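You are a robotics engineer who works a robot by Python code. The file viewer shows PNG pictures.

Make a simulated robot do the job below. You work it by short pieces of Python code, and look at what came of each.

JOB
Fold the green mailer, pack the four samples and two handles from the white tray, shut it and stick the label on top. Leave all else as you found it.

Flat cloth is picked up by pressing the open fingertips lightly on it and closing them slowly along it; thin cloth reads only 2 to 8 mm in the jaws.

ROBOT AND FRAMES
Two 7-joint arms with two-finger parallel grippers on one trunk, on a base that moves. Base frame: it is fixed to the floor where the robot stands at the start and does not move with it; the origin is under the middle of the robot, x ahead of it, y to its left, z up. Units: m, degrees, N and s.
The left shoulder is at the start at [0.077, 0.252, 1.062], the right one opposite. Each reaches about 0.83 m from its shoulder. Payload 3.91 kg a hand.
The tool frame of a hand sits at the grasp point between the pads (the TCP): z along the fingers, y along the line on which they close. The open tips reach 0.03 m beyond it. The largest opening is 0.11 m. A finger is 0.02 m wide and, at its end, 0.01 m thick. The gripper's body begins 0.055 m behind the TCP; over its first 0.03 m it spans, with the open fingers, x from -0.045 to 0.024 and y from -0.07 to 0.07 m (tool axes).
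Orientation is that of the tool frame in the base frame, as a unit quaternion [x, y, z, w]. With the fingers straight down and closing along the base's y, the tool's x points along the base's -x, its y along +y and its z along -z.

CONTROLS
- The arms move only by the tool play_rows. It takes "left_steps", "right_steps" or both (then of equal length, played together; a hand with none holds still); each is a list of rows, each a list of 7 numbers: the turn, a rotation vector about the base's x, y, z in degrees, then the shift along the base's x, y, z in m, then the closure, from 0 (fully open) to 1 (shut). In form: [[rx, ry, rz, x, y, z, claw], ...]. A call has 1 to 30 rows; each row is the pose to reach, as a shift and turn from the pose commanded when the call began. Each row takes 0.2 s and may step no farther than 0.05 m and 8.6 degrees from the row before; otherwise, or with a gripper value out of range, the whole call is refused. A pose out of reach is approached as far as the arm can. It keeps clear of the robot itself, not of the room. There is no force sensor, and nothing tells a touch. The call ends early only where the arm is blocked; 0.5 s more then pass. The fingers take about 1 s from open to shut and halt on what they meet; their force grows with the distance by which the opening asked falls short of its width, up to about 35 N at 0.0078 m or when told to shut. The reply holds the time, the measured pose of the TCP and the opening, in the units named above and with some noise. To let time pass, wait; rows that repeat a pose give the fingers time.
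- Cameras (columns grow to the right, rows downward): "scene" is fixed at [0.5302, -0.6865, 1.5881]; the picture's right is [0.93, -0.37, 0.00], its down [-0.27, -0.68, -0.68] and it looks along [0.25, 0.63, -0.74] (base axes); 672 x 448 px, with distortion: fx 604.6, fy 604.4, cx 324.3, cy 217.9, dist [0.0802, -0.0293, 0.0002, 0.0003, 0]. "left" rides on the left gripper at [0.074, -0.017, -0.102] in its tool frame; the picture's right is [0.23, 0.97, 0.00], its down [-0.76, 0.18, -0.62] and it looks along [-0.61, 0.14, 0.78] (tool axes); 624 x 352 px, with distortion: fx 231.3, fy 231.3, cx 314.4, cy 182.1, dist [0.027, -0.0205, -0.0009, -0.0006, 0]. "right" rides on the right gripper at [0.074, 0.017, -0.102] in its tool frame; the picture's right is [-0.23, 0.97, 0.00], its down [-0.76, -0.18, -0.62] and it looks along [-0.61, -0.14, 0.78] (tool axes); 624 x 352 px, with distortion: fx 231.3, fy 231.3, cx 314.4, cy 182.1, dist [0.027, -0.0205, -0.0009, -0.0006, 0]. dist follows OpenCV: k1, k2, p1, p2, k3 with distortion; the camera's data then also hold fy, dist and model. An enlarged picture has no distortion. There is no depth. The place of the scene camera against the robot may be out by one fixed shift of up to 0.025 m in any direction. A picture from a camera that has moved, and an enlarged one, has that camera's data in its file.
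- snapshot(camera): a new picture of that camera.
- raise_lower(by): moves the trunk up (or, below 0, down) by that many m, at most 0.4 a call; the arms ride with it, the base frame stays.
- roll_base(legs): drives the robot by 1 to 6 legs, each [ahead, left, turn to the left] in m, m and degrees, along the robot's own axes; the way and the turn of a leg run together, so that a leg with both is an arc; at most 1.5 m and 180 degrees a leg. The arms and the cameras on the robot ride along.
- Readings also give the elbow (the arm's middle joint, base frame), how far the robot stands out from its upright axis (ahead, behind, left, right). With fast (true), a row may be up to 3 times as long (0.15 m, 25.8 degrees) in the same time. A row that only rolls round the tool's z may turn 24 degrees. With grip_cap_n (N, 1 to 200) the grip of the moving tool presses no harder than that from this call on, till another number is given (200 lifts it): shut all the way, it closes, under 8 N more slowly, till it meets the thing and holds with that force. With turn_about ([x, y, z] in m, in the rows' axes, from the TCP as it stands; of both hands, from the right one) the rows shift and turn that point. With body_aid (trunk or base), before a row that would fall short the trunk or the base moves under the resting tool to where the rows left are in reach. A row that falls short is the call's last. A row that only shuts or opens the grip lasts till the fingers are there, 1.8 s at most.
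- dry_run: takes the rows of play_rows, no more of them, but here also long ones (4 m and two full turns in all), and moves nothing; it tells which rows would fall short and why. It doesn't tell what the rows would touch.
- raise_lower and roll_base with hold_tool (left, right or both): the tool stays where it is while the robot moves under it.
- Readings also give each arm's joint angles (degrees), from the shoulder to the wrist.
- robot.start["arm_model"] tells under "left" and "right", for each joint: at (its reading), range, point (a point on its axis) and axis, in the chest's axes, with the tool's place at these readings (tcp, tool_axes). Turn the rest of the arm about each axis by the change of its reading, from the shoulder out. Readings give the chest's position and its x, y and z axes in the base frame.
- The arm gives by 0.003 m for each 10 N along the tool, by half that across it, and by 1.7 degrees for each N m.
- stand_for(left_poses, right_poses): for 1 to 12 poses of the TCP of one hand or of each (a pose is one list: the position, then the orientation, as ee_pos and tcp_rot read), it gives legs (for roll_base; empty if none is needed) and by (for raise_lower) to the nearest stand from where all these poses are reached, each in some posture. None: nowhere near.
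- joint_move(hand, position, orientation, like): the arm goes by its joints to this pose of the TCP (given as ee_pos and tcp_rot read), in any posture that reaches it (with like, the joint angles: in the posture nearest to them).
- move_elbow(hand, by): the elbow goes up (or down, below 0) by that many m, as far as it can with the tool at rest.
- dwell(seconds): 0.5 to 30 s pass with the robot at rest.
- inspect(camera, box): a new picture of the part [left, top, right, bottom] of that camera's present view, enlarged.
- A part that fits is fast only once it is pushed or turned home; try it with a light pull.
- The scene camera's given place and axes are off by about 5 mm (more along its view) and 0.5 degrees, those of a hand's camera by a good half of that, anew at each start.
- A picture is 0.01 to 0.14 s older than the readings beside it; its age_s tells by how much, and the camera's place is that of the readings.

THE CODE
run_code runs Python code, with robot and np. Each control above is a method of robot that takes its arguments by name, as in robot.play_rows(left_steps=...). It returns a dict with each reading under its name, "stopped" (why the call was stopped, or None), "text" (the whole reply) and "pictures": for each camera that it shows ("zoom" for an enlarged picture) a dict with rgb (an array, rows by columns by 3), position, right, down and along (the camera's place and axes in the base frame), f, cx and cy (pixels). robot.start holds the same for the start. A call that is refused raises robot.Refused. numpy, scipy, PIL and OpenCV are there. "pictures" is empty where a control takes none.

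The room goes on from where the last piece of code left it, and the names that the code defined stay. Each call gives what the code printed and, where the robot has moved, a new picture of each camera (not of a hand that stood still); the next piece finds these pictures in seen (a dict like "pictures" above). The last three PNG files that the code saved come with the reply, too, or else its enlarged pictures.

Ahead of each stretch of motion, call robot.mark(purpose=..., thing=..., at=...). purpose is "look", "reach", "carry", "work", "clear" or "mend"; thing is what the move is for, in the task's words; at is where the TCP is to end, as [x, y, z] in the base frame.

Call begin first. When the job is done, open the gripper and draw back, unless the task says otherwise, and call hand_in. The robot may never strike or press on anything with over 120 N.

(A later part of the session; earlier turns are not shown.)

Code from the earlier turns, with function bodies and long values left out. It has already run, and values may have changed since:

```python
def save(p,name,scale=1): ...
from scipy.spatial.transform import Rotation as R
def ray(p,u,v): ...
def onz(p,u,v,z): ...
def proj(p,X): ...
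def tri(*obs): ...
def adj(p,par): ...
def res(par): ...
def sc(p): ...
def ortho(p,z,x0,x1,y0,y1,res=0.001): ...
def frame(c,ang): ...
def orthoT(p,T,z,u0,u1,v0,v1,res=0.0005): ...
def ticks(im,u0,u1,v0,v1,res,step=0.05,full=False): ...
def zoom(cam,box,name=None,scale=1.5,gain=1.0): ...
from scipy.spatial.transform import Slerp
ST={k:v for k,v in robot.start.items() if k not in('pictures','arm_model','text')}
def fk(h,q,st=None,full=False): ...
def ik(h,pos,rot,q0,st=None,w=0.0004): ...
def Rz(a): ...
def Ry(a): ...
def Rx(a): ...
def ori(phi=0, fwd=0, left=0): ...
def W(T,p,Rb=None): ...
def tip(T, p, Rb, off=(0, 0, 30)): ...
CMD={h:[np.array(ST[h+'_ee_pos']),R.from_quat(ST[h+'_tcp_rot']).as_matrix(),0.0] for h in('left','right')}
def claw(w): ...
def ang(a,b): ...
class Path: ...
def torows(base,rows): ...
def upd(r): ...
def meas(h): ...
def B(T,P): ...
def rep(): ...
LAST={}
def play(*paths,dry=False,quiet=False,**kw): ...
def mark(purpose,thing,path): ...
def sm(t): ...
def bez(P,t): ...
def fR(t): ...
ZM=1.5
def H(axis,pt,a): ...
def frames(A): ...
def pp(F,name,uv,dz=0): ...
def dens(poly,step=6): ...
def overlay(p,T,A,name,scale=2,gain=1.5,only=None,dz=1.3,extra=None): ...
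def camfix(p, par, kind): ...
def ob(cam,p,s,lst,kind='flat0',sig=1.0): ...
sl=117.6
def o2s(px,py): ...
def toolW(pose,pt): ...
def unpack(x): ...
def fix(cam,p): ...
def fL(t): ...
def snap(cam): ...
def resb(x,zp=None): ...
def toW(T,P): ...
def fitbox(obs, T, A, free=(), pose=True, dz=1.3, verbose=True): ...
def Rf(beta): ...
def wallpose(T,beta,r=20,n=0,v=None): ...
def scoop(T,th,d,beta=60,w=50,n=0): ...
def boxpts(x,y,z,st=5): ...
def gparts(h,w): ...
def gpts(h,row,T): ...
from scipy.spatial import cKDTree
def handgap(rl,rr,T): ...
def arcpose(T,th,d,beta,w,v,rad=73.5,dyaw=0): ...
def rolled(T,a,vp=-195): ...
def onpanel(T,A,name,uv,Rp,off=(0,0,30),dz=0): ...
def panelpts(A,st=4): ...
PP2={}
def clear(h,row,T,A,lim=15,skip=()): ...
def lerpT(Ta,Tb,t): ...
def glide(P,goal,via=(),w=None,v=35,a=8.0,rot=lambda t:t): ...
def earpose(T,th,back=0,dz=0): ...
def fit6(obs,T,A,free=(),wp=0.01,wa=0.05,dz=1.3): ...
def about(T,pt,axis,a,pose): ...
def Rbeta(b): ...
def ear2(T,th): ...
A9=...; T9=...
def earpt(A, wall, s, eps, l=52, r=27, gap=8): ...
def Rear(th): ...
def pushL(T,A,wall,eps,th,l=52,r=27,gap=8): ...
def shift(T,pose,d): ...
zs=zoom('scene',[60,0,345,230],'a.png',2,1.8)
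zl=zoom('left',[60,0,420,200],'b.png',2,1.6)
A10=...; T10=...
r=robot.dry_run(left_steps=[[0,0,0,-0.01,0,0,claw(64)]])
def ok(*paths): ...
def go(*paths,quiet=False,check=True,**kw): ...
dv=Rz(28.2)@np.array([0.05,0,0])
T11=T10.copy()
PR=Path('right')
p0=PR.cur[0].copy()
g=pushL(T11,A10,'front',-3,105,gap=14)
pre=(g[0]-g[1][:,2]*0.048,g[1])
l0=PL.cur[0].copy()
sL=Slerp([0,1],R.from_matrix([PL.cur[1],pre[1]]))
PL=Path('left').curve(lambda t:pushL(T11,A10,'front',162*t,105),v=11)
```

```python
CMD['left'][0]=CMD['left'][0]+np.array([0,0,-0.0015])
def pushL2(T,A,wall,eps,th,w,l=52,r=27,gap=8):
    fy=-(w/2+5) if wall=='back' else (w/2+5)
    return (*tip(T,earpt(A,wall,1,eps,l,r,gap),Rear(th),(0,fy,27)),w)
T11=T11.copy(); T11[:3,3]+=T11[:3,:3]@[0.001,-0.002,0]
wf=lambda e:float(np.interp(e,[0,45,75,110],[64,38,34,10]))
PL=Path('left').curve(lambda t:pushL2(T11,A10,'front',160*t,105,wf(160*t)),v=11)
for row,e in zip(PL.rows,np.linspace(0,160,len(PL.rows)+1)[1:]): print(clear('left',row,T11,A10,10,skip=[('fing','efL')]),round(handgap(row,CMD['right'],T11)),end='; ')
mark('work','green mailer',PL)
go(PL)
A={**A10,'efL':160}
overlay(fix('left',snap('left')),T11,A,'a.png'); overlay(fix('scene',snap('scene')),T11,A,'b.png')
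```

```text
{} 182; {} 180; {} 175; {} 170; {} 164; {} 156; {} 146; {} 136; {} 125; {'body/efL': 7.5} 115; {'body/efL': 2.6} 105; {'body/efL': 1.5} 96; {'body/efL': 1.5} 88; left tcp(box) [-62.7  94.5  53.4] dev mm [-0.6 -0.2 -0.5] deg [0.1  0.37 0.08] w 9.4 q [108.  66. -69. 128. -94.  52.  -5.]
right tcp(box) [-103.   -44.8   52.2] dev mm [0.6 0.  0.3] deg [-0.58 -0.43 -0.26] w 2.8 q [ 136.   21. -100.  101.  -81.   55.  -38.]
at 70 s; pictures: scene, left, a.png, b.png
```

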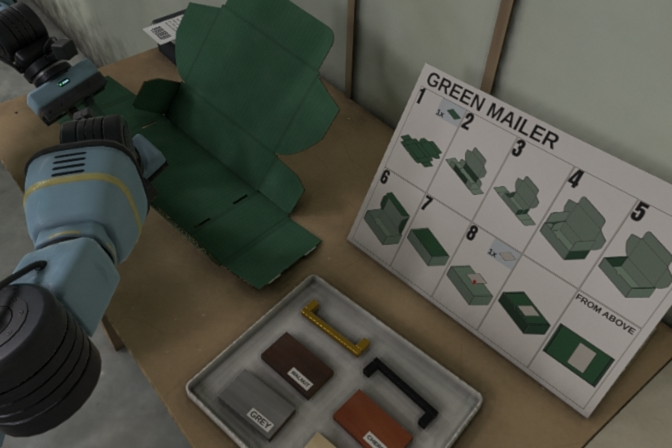

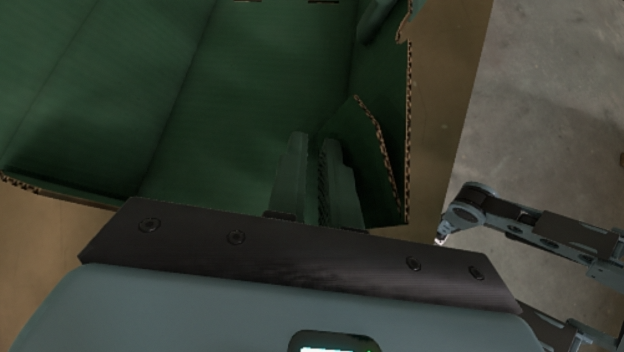

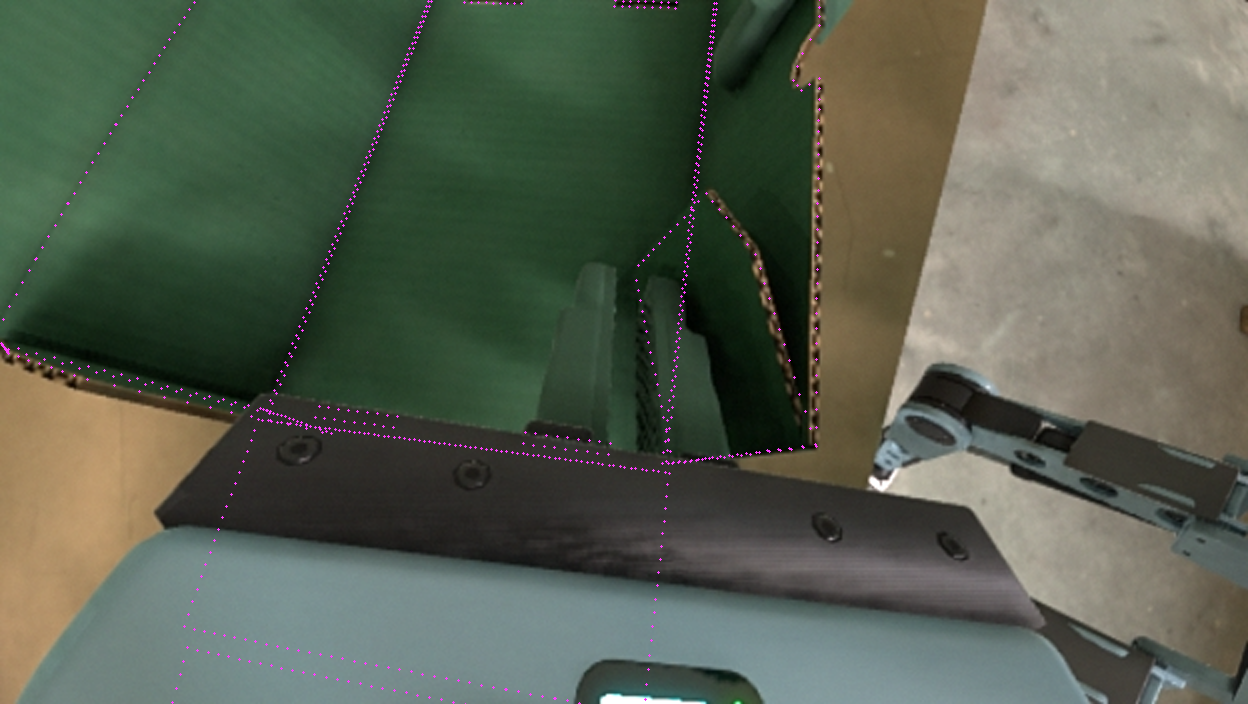

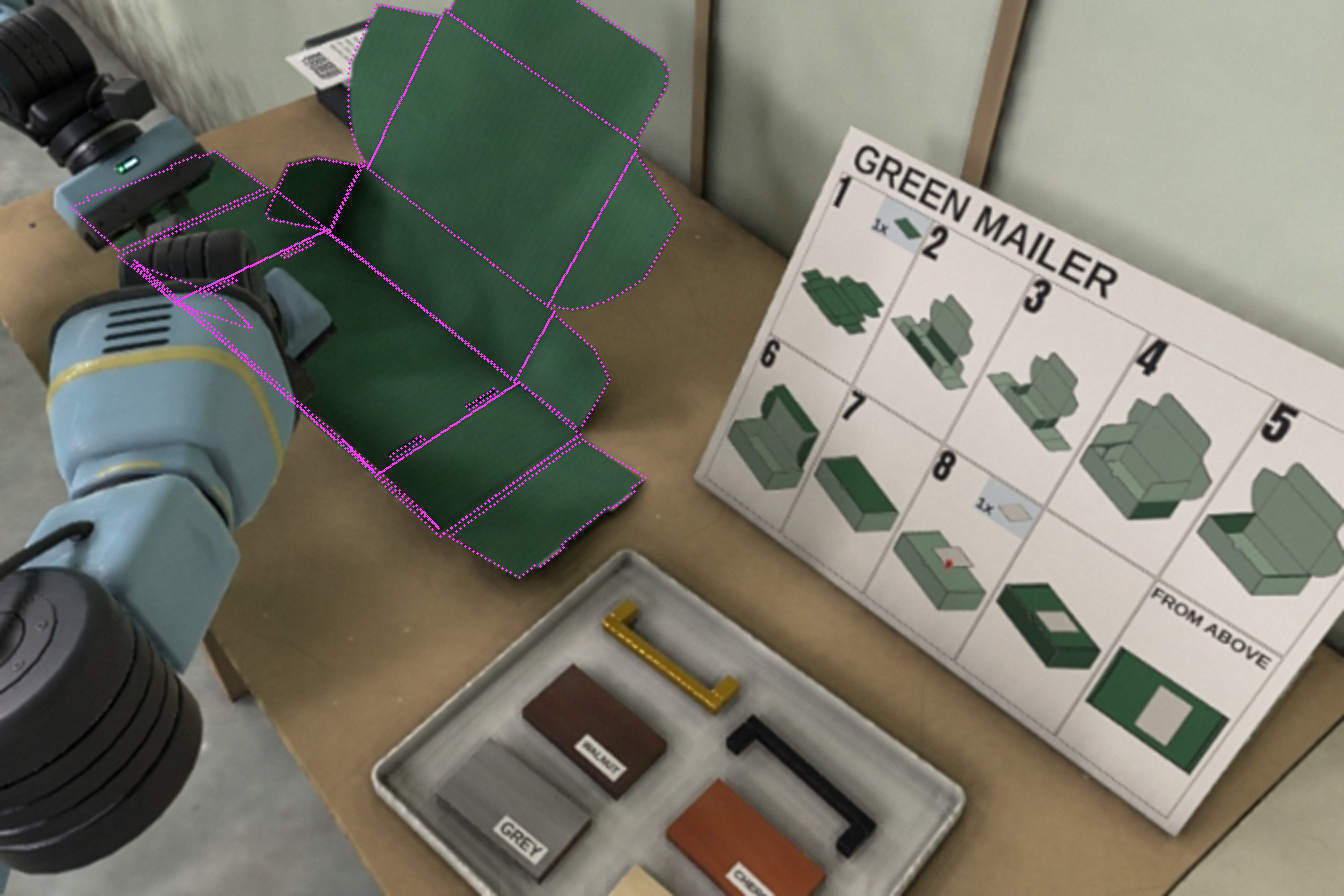

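```python
UL=-10
def Rside(p,s=1): return ori(0,0,-s*(90-p))
def sidepose(T,vz,p,w,fy,s=1,u=None):
    # tool point (0, s*fy, 30) at (u, s*v, z); fy>0 is the inner (upper) finger's side
    return (*tip(T,[UL if u is None else u,s*vz[0],vz[1]],Rside(p,s),(0,s*fy,30)),w)
A11={**A10,'efL':83}
under=sidepose(T11,(246,-14),10,8,14)
PL=Path('left'); a1=pushL2(T11,A10,'front',100,105,10)[0]; a2=pushL2(T11,A10,'front',75,105,10,gap=12)
glide(PL,a2[:2],[a1+T11[:3,:3]@[0.004,-0.008,0]],v=22)
outp=sidepose(T11,(296,-8),12,8,14)
glide(PL,outp[:2],[W(T11,[-30,260,95]),W(T11,[-10,345,70])],w=8,v=28,rot=lambda t:t*1.05)
PL.to(under[:2],n=3)
for row in PL.rows:
    g=gpts('left',row,frame([0,0,0.8405],0)); print(clear('left',row,T11,A11,10,skip=[('fing','efL')]),round(min(v[:,2].min() for v in g.values())),end='; ')
print(len(PL.rows),ok(PL))
DISP=np.concatenate([boxpts((0,112),(0,120),(0,76),6),boxpts((-35,0),(15,105),(72,78),5)])@Rz(16).T+[669.4,461.7,0]
def dispgap(h,row): return cKDTree(DISP).query(np.concatenate(list(gpts(h,row,frame([0,0,0.8405],0)).values())))[0].min()
print([round(dispgap('left',r)) for r in PL.rows])
```

```text
{} 92; {} 98; {} 102; {} 106; {} 116; {} 122; {} 126; {} 128; {} 129; {} 129; {} 126; {} 123; {} 117; {} 110; {} 99; {} 86; {} 70; {} 46; {'fing/s2L': 8.4} 40; {'fing/s2L': 6.3} 35; {'fing/s2L': 0.8} 29; 21 True
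[243, 232, 223, 219, 211, 206, 203, 202, 196, 192, 190, 189, 173, 159, 149, 144, 147, 147, 142, 139, 135]
at 70 s; pictures: scene
```

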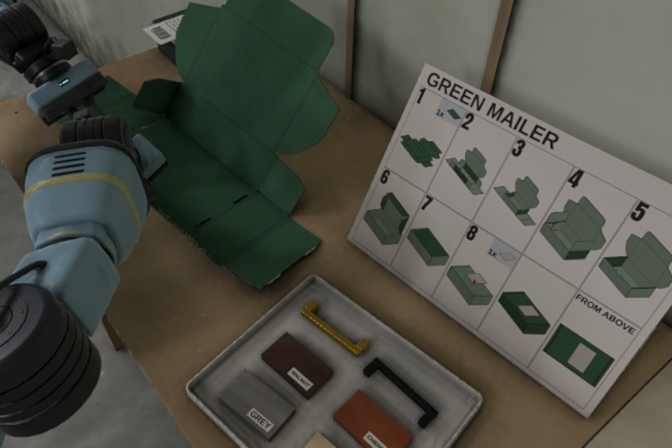

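```python
PL=Path('left')
glide(PL,a2[:2],[a1+T11[:3,:3]@[0.004,-0.008,0]],v=22)
outp=sidepose(T11,(298,-14),11,8,14); under=sidepose(T11,(246,-17),10,8,14)
glide(PL,outp[:2],[W(T11,[-30,260,95]),W(T11,[-10,345,65])],w=8,v=28,rot=lambda t:t*1.05)
PL.to(under[:2],n=3)
mark('reach','green mailer',PL)
go(PL)
overlay(fix('left',snap('left')),T11,A11,'a.png'); overlay(fix('scene',snap('scene')),T11,A11,'b.png')
```

```text
left tcp(box) [ -9.8 276.3 -25.7] dev mm [-0.8  0.3 -0.1] deg [ 0.08  0.33 -0.2 ] w 9.5 q [ 93.  96. -80. 113. -13.  44.  -1.]
right tcp(box) [-102.8  -44.5   52.3] dev mm [0.8 0.2 0.4] deg [-0.52 -0.52 -0.24] w 2.8 q [ 136.   21. -100.  101.  -81.   55.  -38.]
at 75 s; pictures: scene, left, a.png, b.png
```

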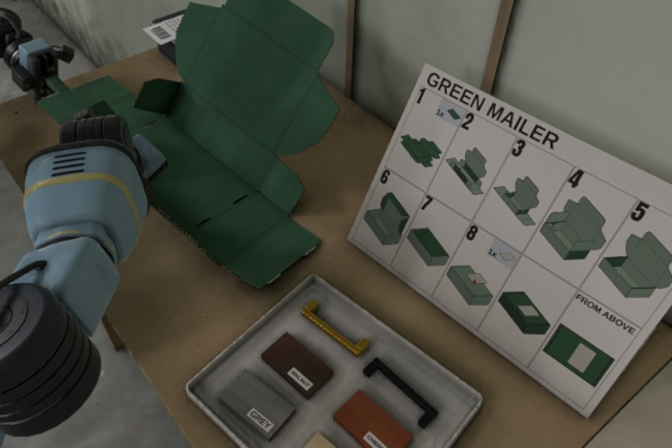

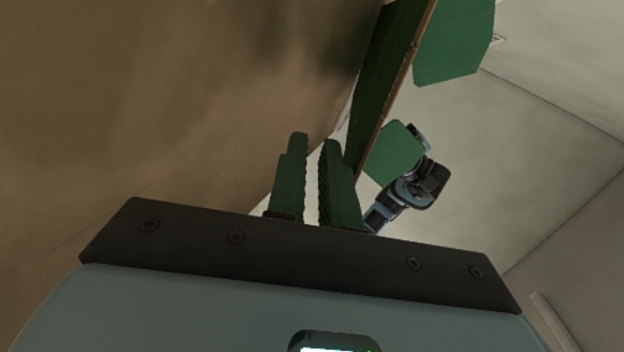

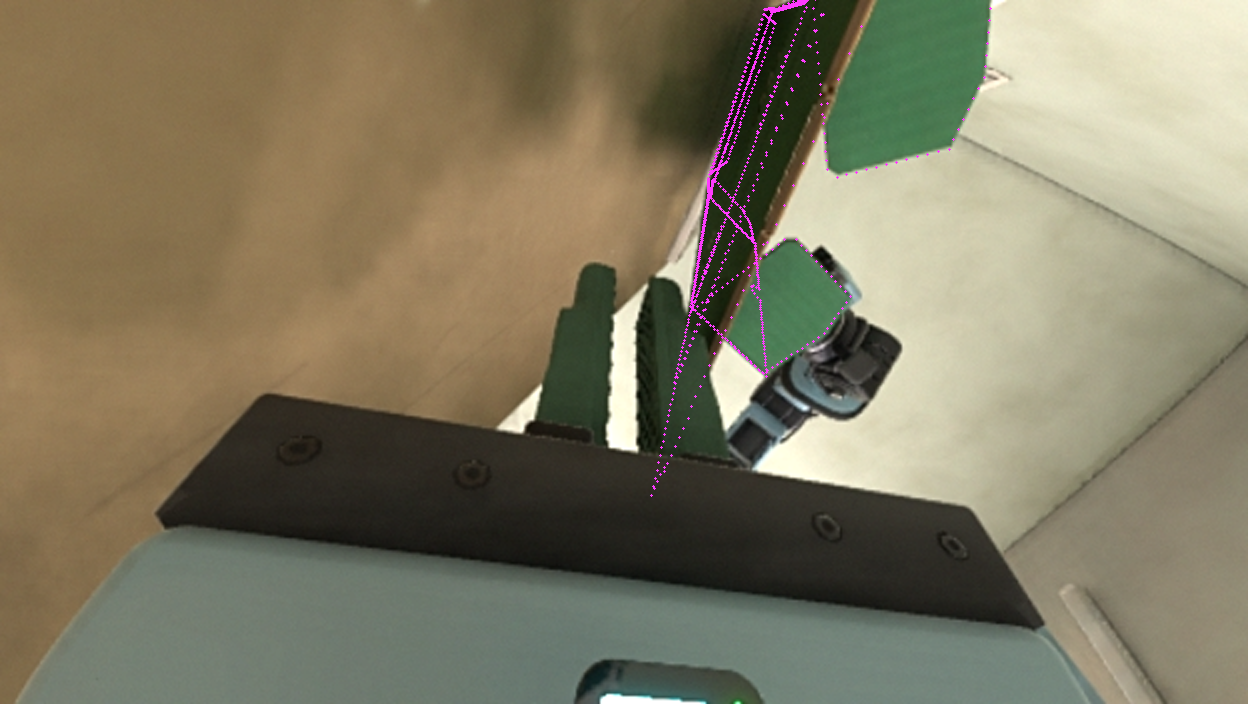

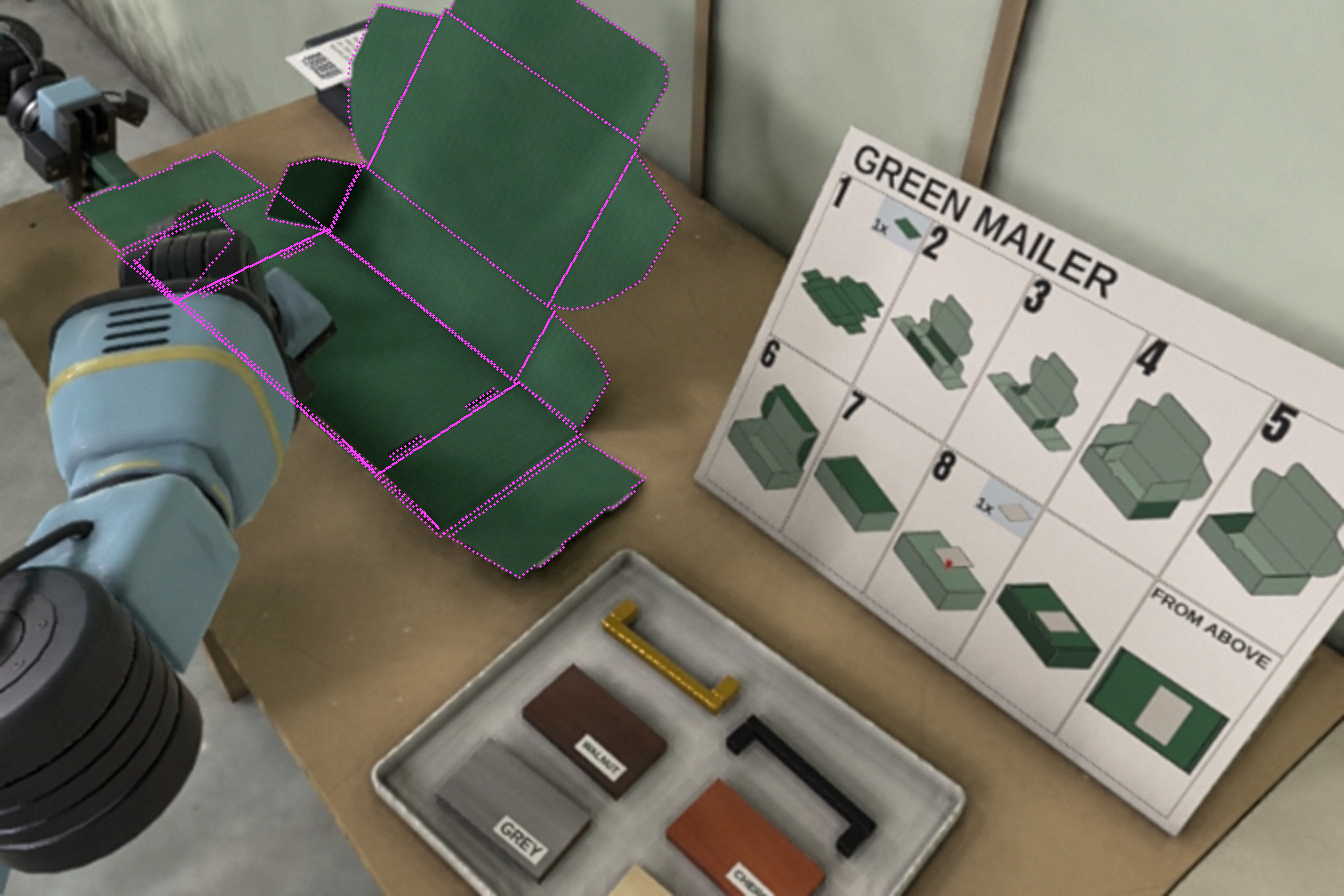

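```python
def pol(rad,a): a=np.radians(a); return (123+rad*np.cos(a),ZM+rad*np.sin(a))
def raise1(T,t,s=1):
    a=-8.5+68.5*t; rad=np.interp(a,[-8.5,15,60],[124,120,110]); w=np.interp(a,[0,55],[8,45]); p=np.interp(a,[0,60],[10,14])
    return sidepose(T,pol(rad,a),p,w,w/2+10,s)
PL=Path('left').curve(lambda t:raise1(T11,t),v=13)
mark('work','green mailer',PL)
go(PL)
A={**A11,'sideL':55,'s1L':8,'s2L':8}
overlay(fix('left',snap('left')),T11,A,'a.png'); overlay(fix('scene',snap('scene')),T11,A,'b.png'); overlay(fix('right',snap('right')),T11,A,'c.png')
```

```text
left tcp(box) [ -9.8 214.6  72.3] dev mm [-0.8  1.6 -0.2] deg [-0.05  0.17  0.15] w 44.3 q [ 97.  87. -64. 117. -39.  43.  39.]
right tcp(box) [-102.9  -44.6   52.4] dev mm [0.7 0.2 0.5] deg [-0.58 -0.43 -0.26] w 2.8 q [ 136.   21. -100.  101.  -81.   55.  -38.]
at 77 s; pictures: scene, left, a.png, b.png, c.png
```

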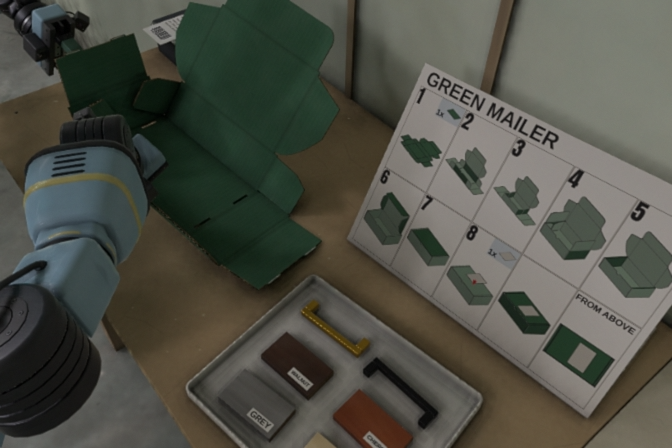

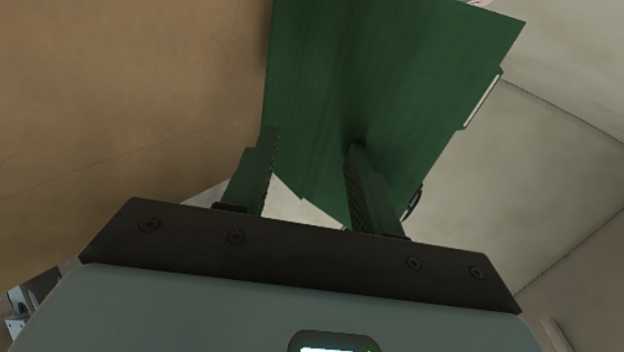

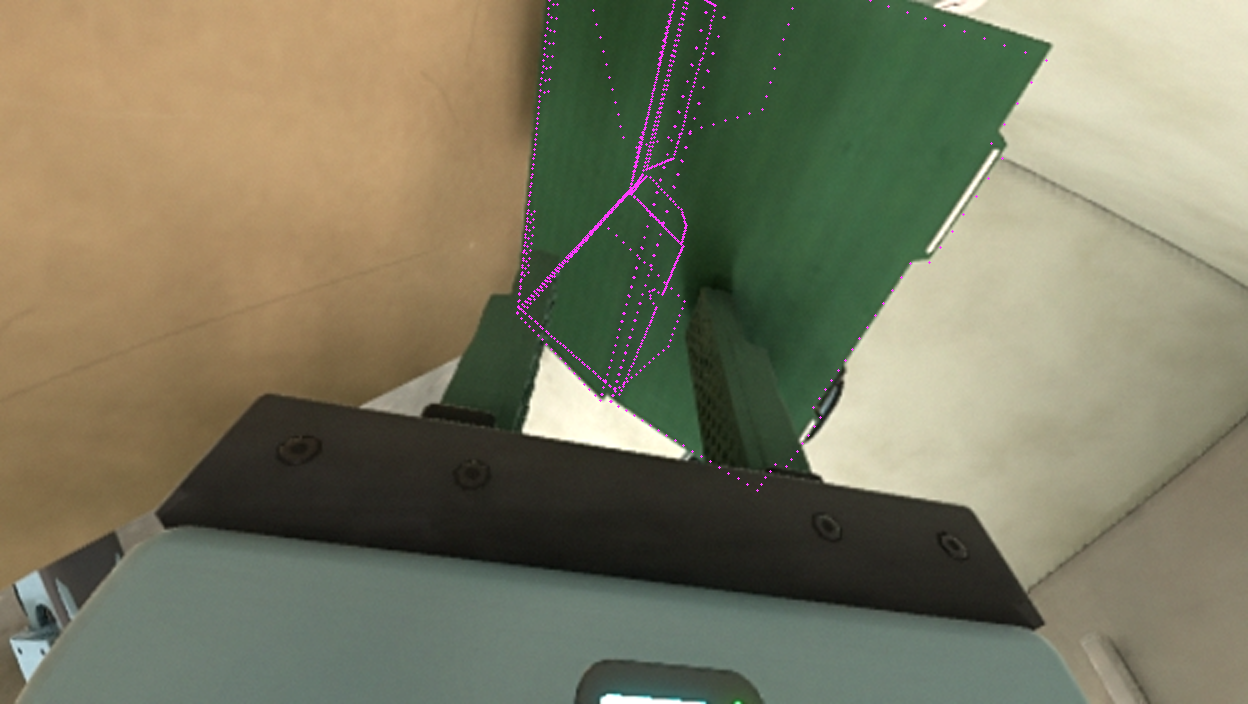

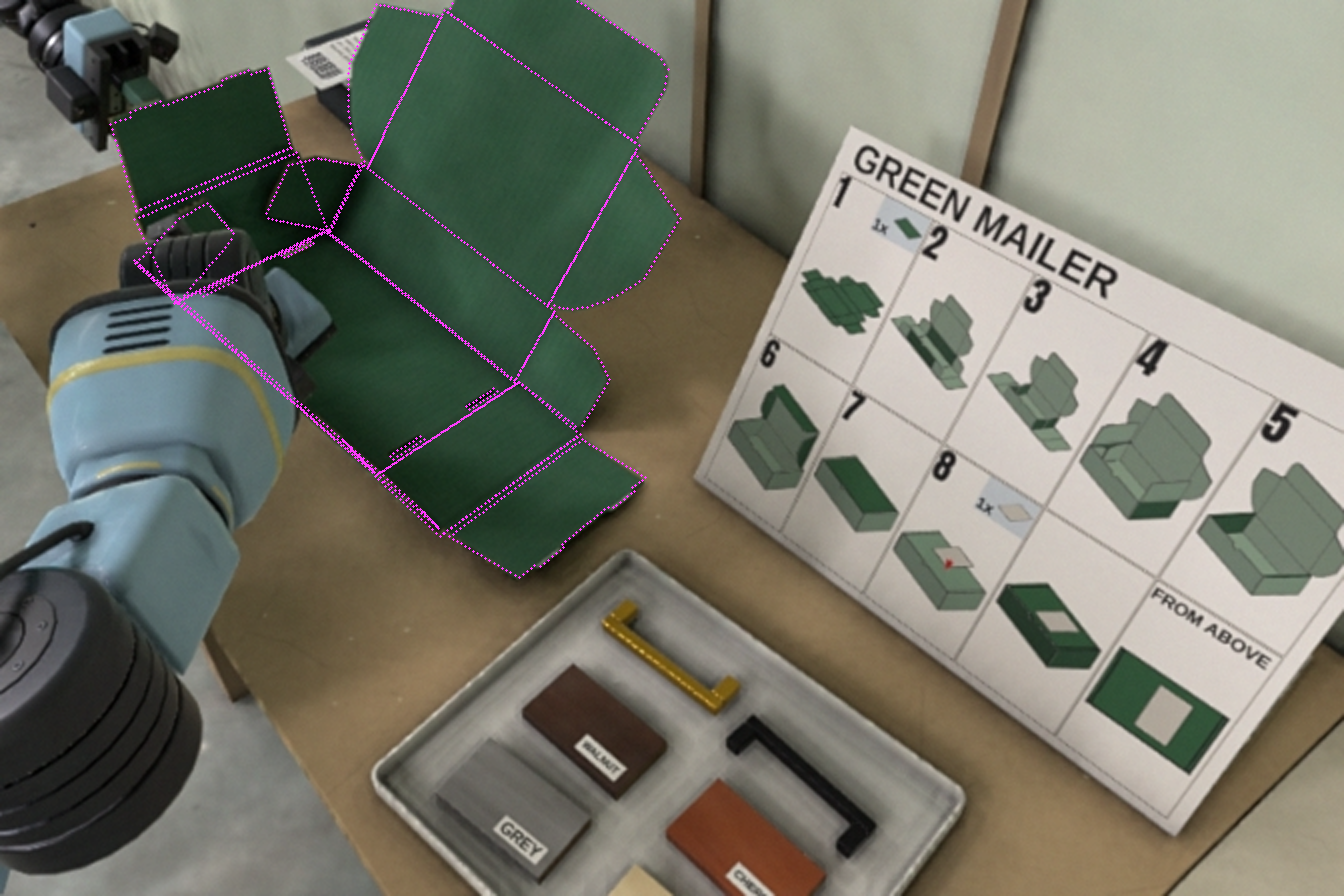

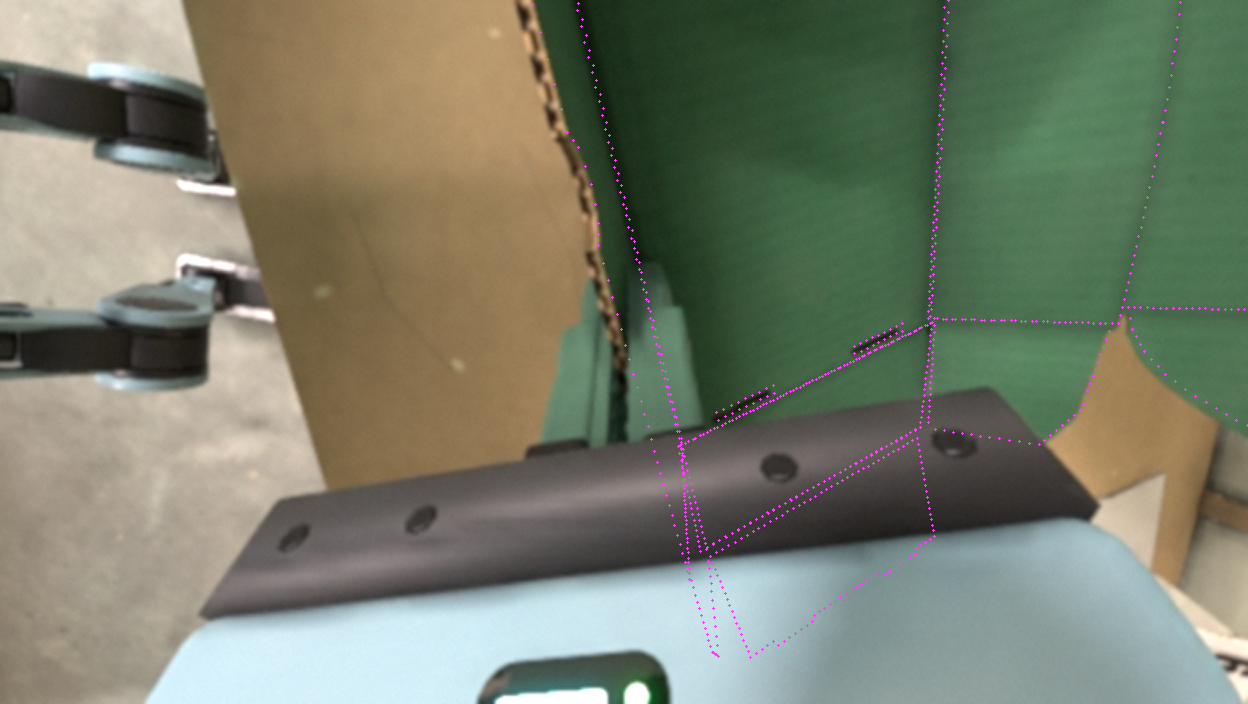

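```python
def M4(pose): M=np.eye(4); M[:3,:3]=pose[1]; M[:3,3]=pose[0]; return M
def Fm(T,A,k):
    F=frames(A)[k].copy(); F[:3,3]/=1000; return T@F
mr=meas('right'); y=T11[:3,:3].T@mr[1][:,1]; bet=np.degrees(np.arctan2(y[0],y[2])); print('beta from the grip',bet,y)
XR=np.linalg.inv(Fm(T11,{'front':bet},'front'))@M4(mr); print(XR[:3,3]*1000, XR[:3,:3])
XR[2,3]=ZM/1000
XRc=np.linalg.inv(Fm(T11,{'front':bet},'front'))@M4(CMD['right'])
def Rhold(T,b,t=1):
    X=lerpT(XRc,XR,t); M=Fm(T,{'front':b},'front')@X; return M[:3,3],M[:3,:3]
T12=frame([0.566,0.128,0.8400],28.2)
def Tt(t): return lerpT(T11,T12,sm(t))
def raise2(T,t,s=1):
    a=60+36.4*t; rad=110-4.7*t; return sidepose(T,pol(rad,a),14+t,45,32.5,s)
print(pol(105.3,96.4))
PL=Path('left').curve(lambda t:raise2(Tt(t),t),n=9)
PR=Path('right').curve(lambda t:Rhold(Tt(t),bet+(86-bet)*sm(t),t),n=9)
# same time base for both hands
PL=Path('left'); PR=Path('right')
for t in np.linspace(0,1,10)[1:]:
    q=raise2(Tt(t),t); PL.add(q[0],q[1],claw(q[2])); PR.add(*Rhold(Tt(t),bet+(86-bet)*sm(t),t),1.0)
print([round(handgap(a,b,T12)) for a,b in zip(PL.rows,PR.rows)],clear('right',PR.rows[-1],T12,{**A11,'front':86,'sideL':90,'s1L':45,'s2L':45},25,skip=[('fing','front'),('fing','base')]))
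print(ok(PL,PR))
```

```text
beta from the grip 63.68507215097827 [ 0.8963 -0.0136  0.4433]
[-135.6905  -42.5693    1.7043] [[-0.1744  0.      0.9847]
 [ 0.9846 -0.0136  0.1744]
 [ 0.0134  0.9999  0.0024]]
(np.float64(111.26232143867392), np.float64(106.1437618876108))
[178, 169, 158, 147, 136, 125, 116, 108, 102] {}
True
at 77 s; pictures: scene
```

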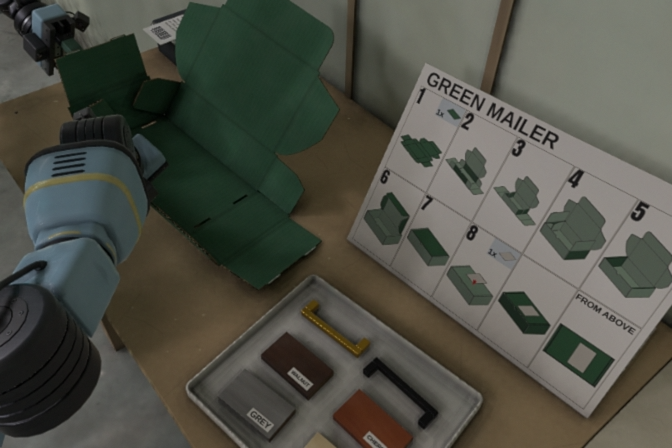

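```python
mark('work','green mailer',PL); TB=T12
go(PL,PR)
A12={**A11,'front':86,'sideL':88,'s1L':15,'s2L':15,'s1R':4,'s2R':4,'sideR':0}
overlay(fix('left',snap('left')),T12,A12,'a.png'); overlay(fix('scene',snap('scene')),T12,A12,'b.png'); overlay(fix('right',snap('right')),T12,A12,'c.png')
```

```text
left tcp(box) [-12.  149.6  83.9] dev mm [-2.   1.   1.4] deg [-0.04  0.18 -0.02] w 45.2 q [ 84.  82. -66. 120. -27.  24.  10.]
right tcp(box) [-83.3 -43.7  57.4] dev mm [-0.4 -1.1 -0.7] deg [ 0.23 -0.6  -0.28] w 2.8 q [ 134.    8. -102.   85.  -73.   70.  -44.]
at 79 s; pictures: scene, right, left, a.png, b.png, c.png
```

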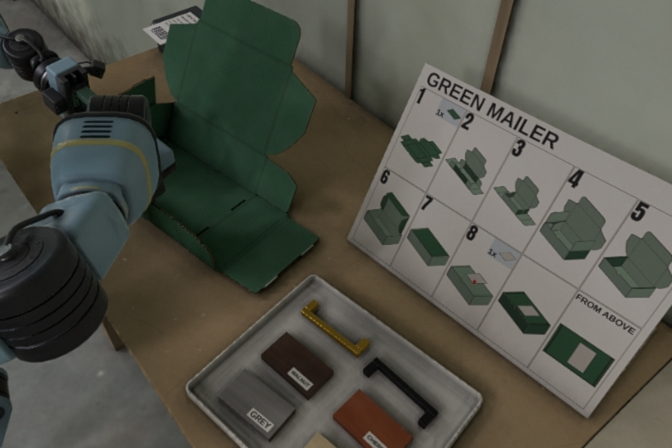

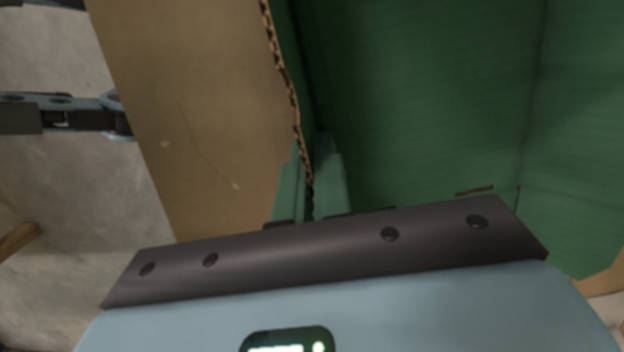

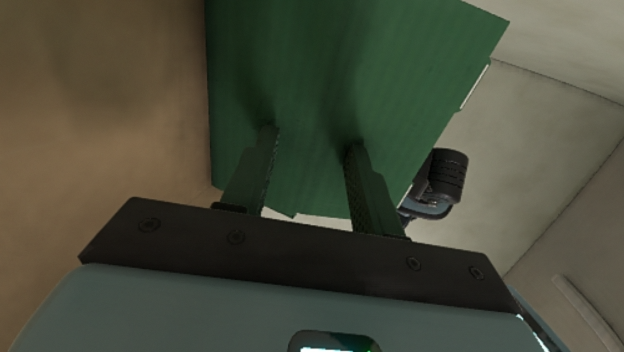

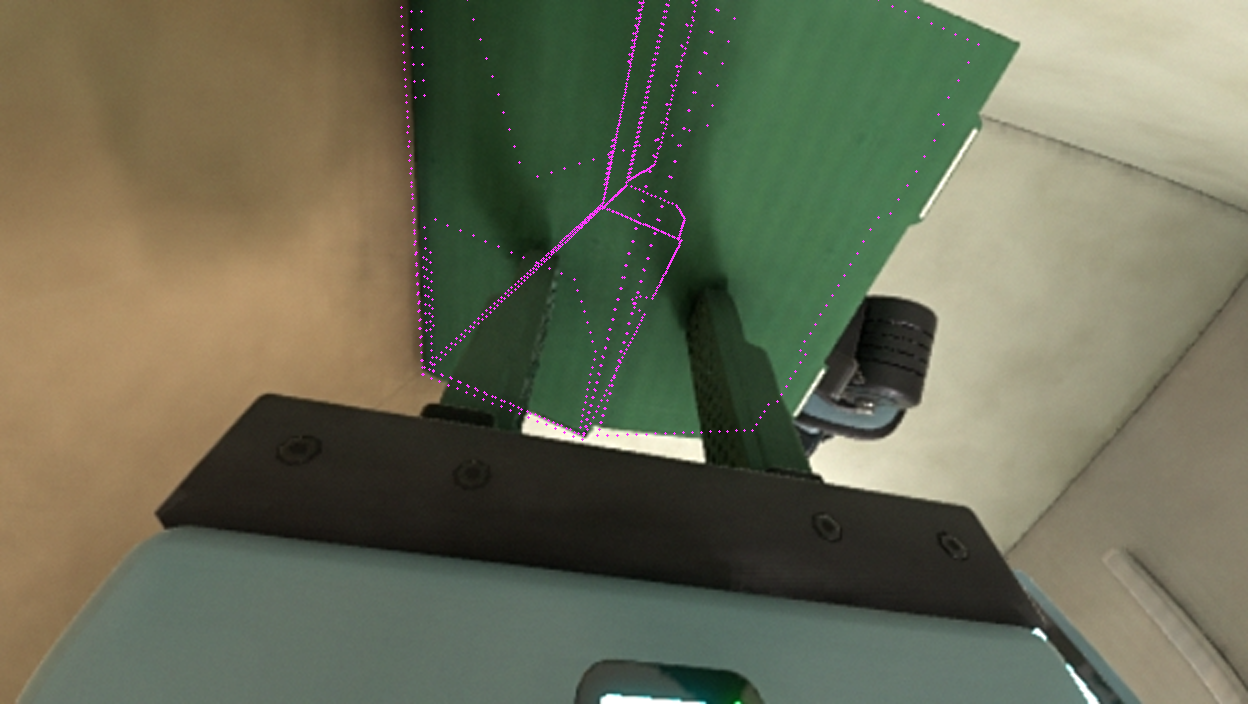

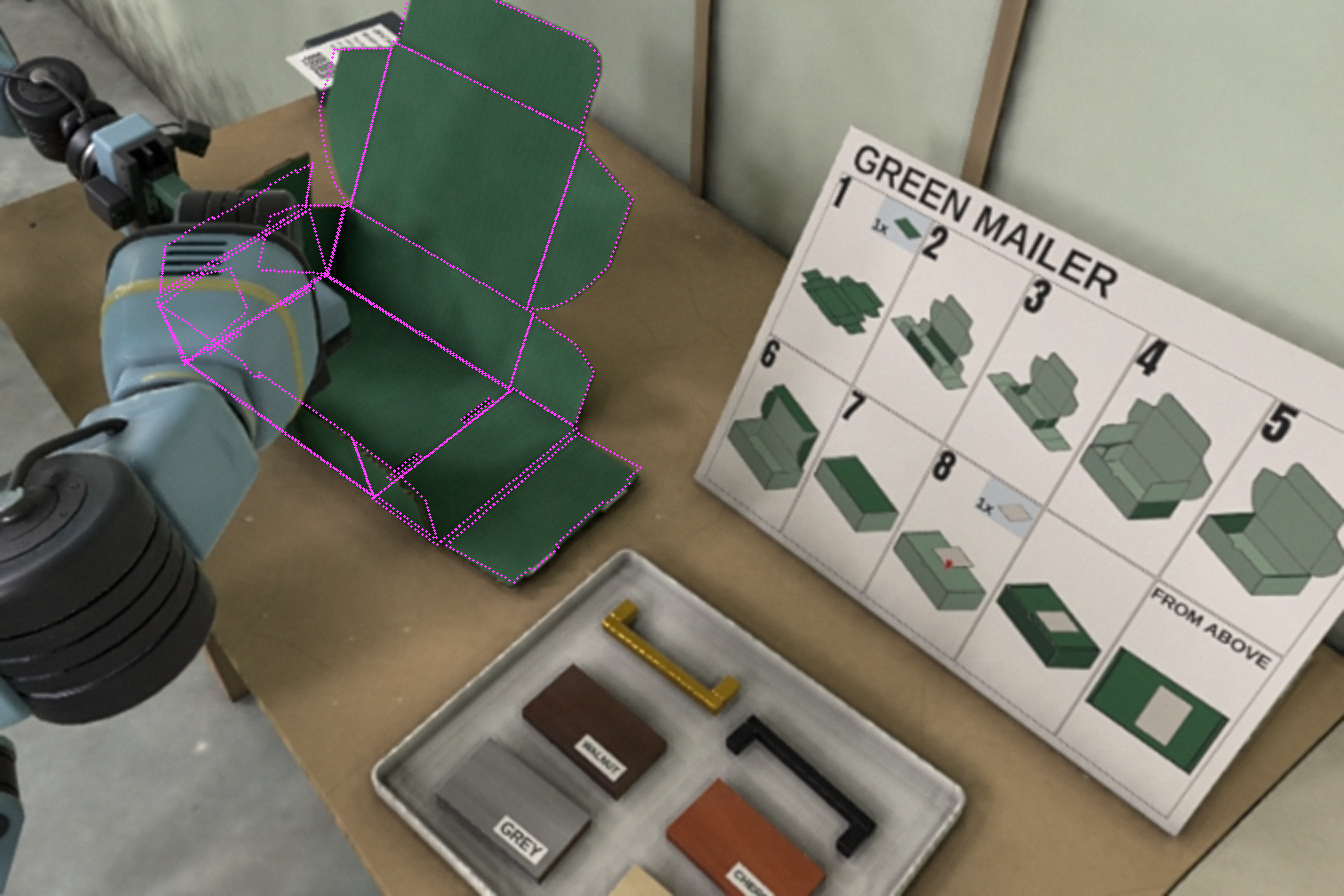

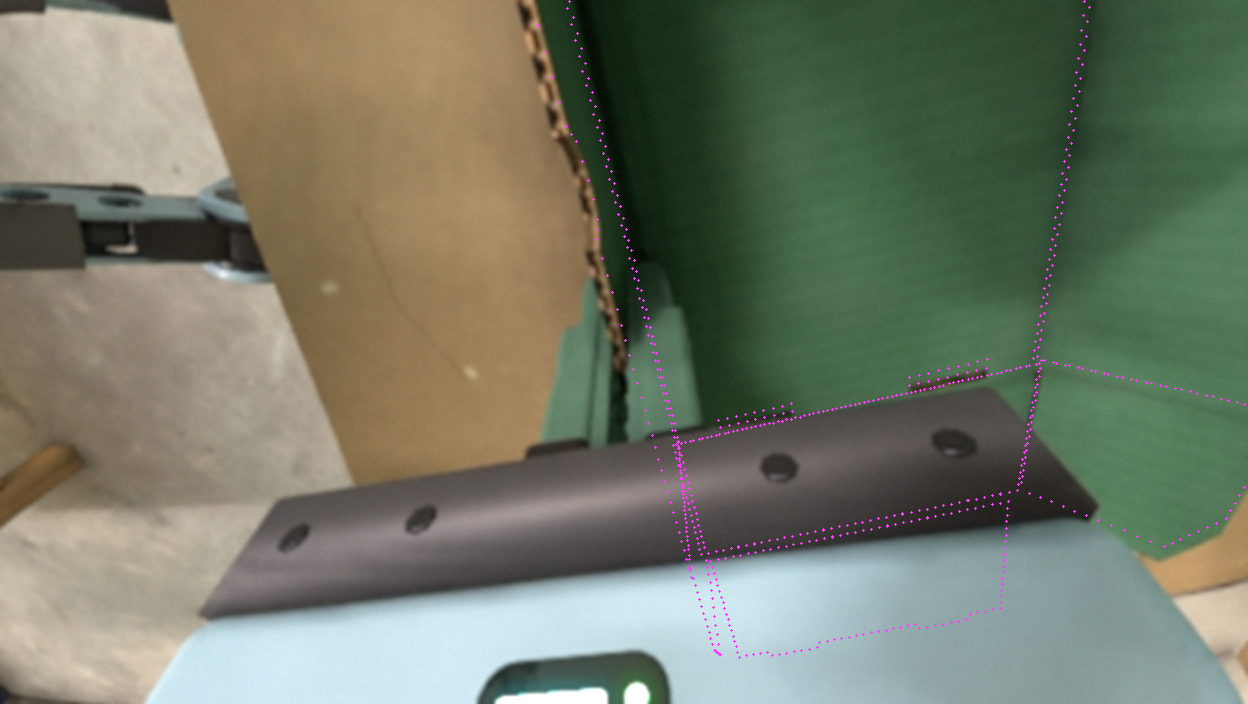

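```python
zs=zoom('scene',[110,60,330,300],'a.png',2,2.0)
zr=zoom('right',[230,20,624,300],'b.png',2,1.8)
zl=zoom('left',[170,0,560,240],'c.png',2,1.8)
```

```text
at 79 s; pictures: a.png, b.png, c.png
```

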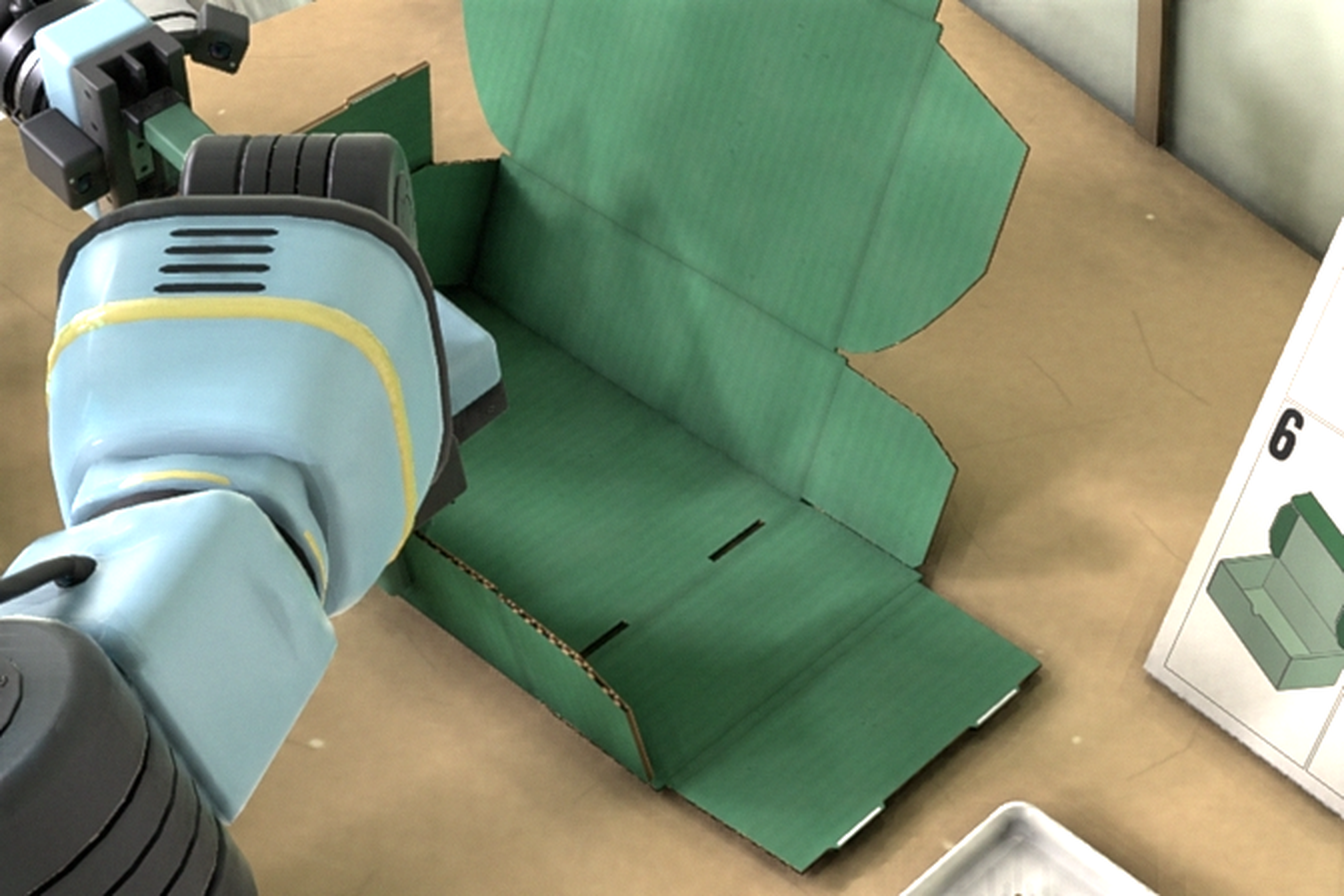

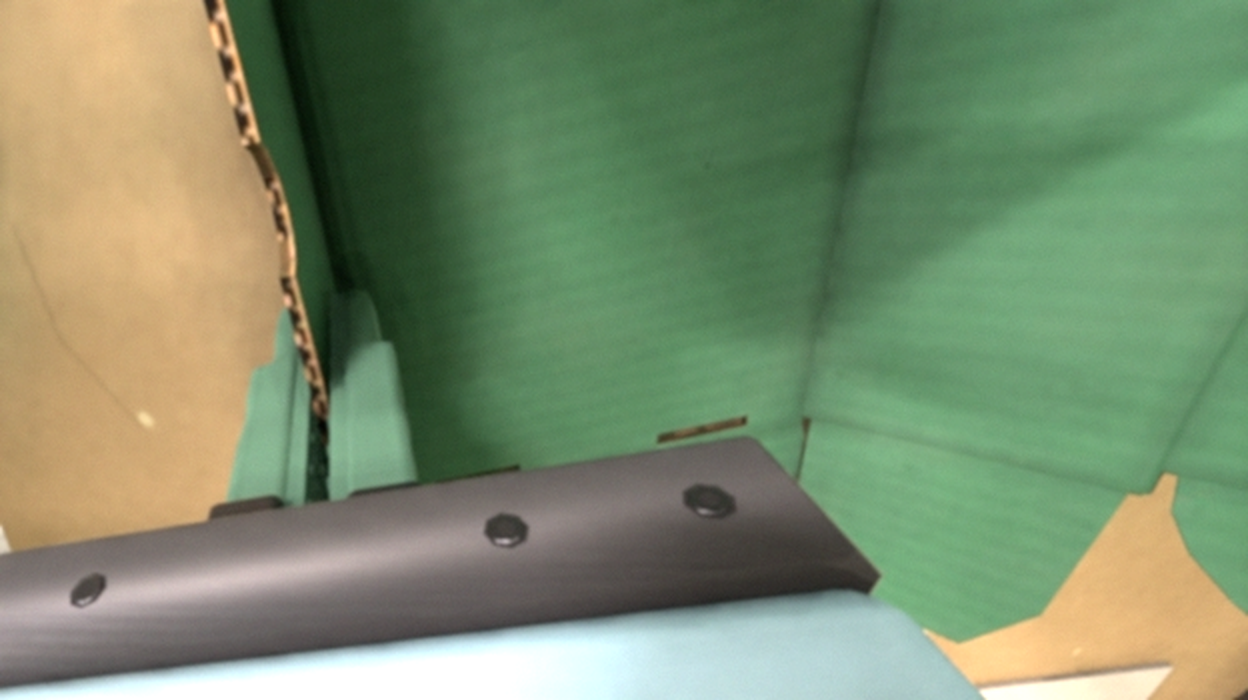

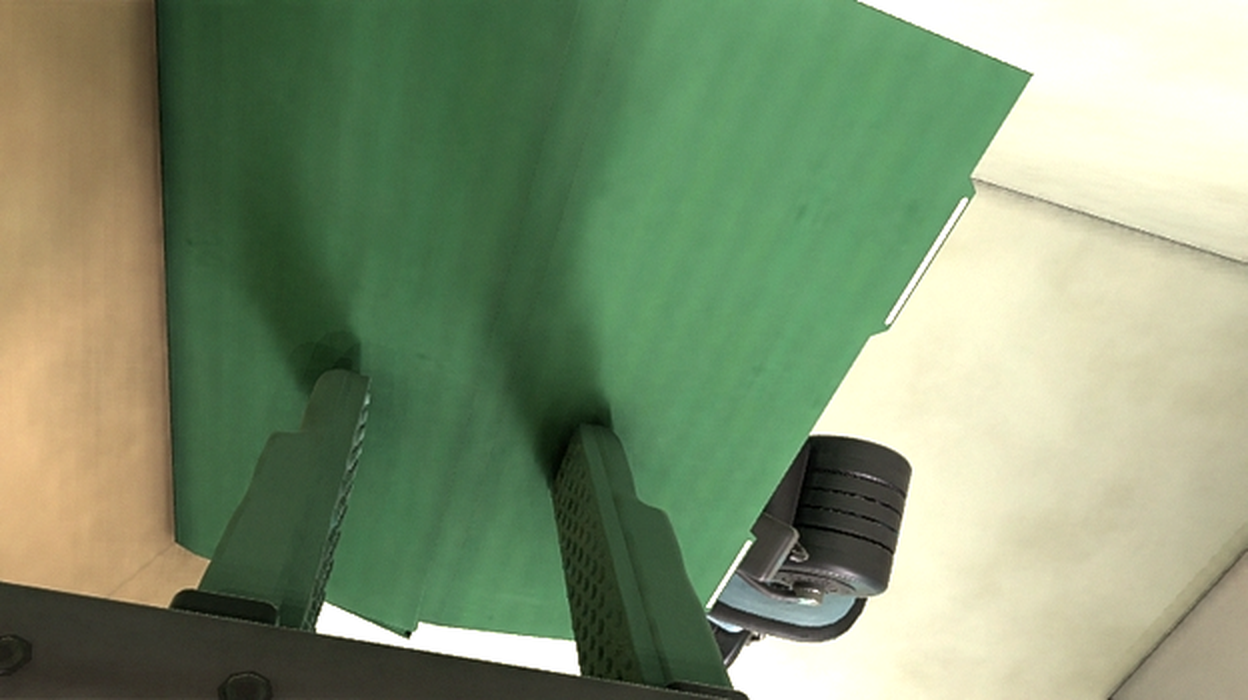

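```python
Tq=frame([0.566,0.128,0.8405],28.2)
obs=[(fix('scene',zs),2,[('base',(58,-sl),(762,522)),('base',(25.5,-sl),(711,559)),('base',(-25.5,-sl),(626,624)),('wingR',(277,-176.5),(1026,148)),('wingR',(220,-176.5),(985,272)),('ebR',(133.5,-195.5),(956,468)),('lid',(154,112.5),(511,160)),('lid',(154,-112.5),(837,349)),('s2L',(73.5,275.3),(429,66)),('s2R',(73.5,-275.3),(1040,662)),('s2R',(-73.5,-275.3),(802,870)),('sideR',(80.5,-197.5),(921,575))]),
(fix('right',zr),2,[('front',(-152.5,11),(259,143)),('front',(-152.5,-11),(296,279)),('base',(58,-sl),(746,420)),('base',(25.5,-sl),(658,440)),('ebR',(133.5,-195.5),(958,641)),('ebR',(146.5,-170),(1042,613))]),
(fix('left',zl),2,[('s2L',(73.5,275.3),(1031,75),-1.3),('s2L',(57,275.3),(971,178),-1.3),('s2L',(27,275.3),(871,335),-1.3),('s2L',(-27,275.3),(751,529),-1.3),('sideL',(-80.5,197.5),(408,636),-1.3),('sideL',(-80.5,123.5),(175,542),-1.3)])]
T13,A13=fitbox(obs,Tq,{**A12,'s1L':12,'s2L':10},free=('front','back','sideL','s2L','s2R'))
TB=T13
ml=meas('left'); print('lower pad tip',B(T13,toolW(ml,(0,-22.5,30))),'upper back tip',B(T13,toolW(ml,(0,32.5,30))))
def over(T,p,w=45,v=125.0,z=53,s=1,u=None): return sidepose(T,(v,z),p,w,-w/2,s,u)
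for p_ in(30,45,60,75,90):
    q=over(T13,p_); row=(q[0],q[1],claw(q[2])); print(p_,round(handgap(row,CMD['right'],T13)),clear('left',row,T13,{**A13,'back':88,'sideL':90,'s1L':90,'s2L':90,'ebL':90,'efL':90},15,skip=[('fing',k) for k in PP2]))
```

```text
shift [ 1.1 -2.9  0. ] yaw 27.48 {'front': np.float64(85.1), 'back': np.float64(60.3), 'sideL': np.float64(90.0), 's2L': np.float64(5.6), 's2R': np.float64(1.8)} res [ 1.9  0.7  1.8  1.8  2.5  1.3  0.4  0.9 -0.4  1.1  0.7  2.1 -0.7 -1.2 -1.5  0.6 -1.2 -1.1  2.9 -1.7  2.1  0.8  2.5  1.3  0.3  0.3 -0.9 -2.9 -0.4 -1.3 -1.1
 -1.7 -1.3 -1.8 -1.7 -2.   1.7 -1.8 -2.1  0.4 -1.1 -0.1 -3.4  2.  -0.4 -2.5 -1.3  0.3]
lower pad tip [-14.7886 129.1695  53.9186] upper back tip [-14.4457 114.975  107.0543]
30 95 {}
45 88 {}
60 63 {'cam/wingL': 0.9}
75 39 {'cam/wingL': 0.6}
90 21 {'cam/lid': 0.6, 'cam/tuck': 10.3, 'cam/wingL': 0.6}
at 79 s; pictures: none, as the robot has not moved
```

```python
UL=-14
PL=Path('left').curve(lambda t:over(T13,15+37*t,v=127.5-2.5*min(1,t*2)),a=5)
mark('work','green mailer',PL)
go(PL)
A={**A13,'s1L':40,'s2L':45,'back':78,'ebL':95,'efL':90}
overlay(fix('left',snap('left')),T13,A,'a.png'); overlay(fix('scene',snap('scene')),T13,A,'b.png'); z=zoom('scene',[110,60,220,150],'c.png',2,2.2)
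```

```text
left tcp(box) [-13.4 128.4  94.9] dev mm [0.6 2.7 4.4] deg [-0.24  0.04  0.19] w 44.2 q [119.  69. -82. 119. -79.  58.  75.]
right tcp(box) [-82.1 -42.7  55.8] dev mm [ 1.4 -2.  -1.8] deg [ 0.25 -0.57 -0.59] w 2.8 q [ 135.    8. -103.   85.  -72.   70.  -44.]
at 81 s; pictures: scene, left, a.png, b.png, c.png
```

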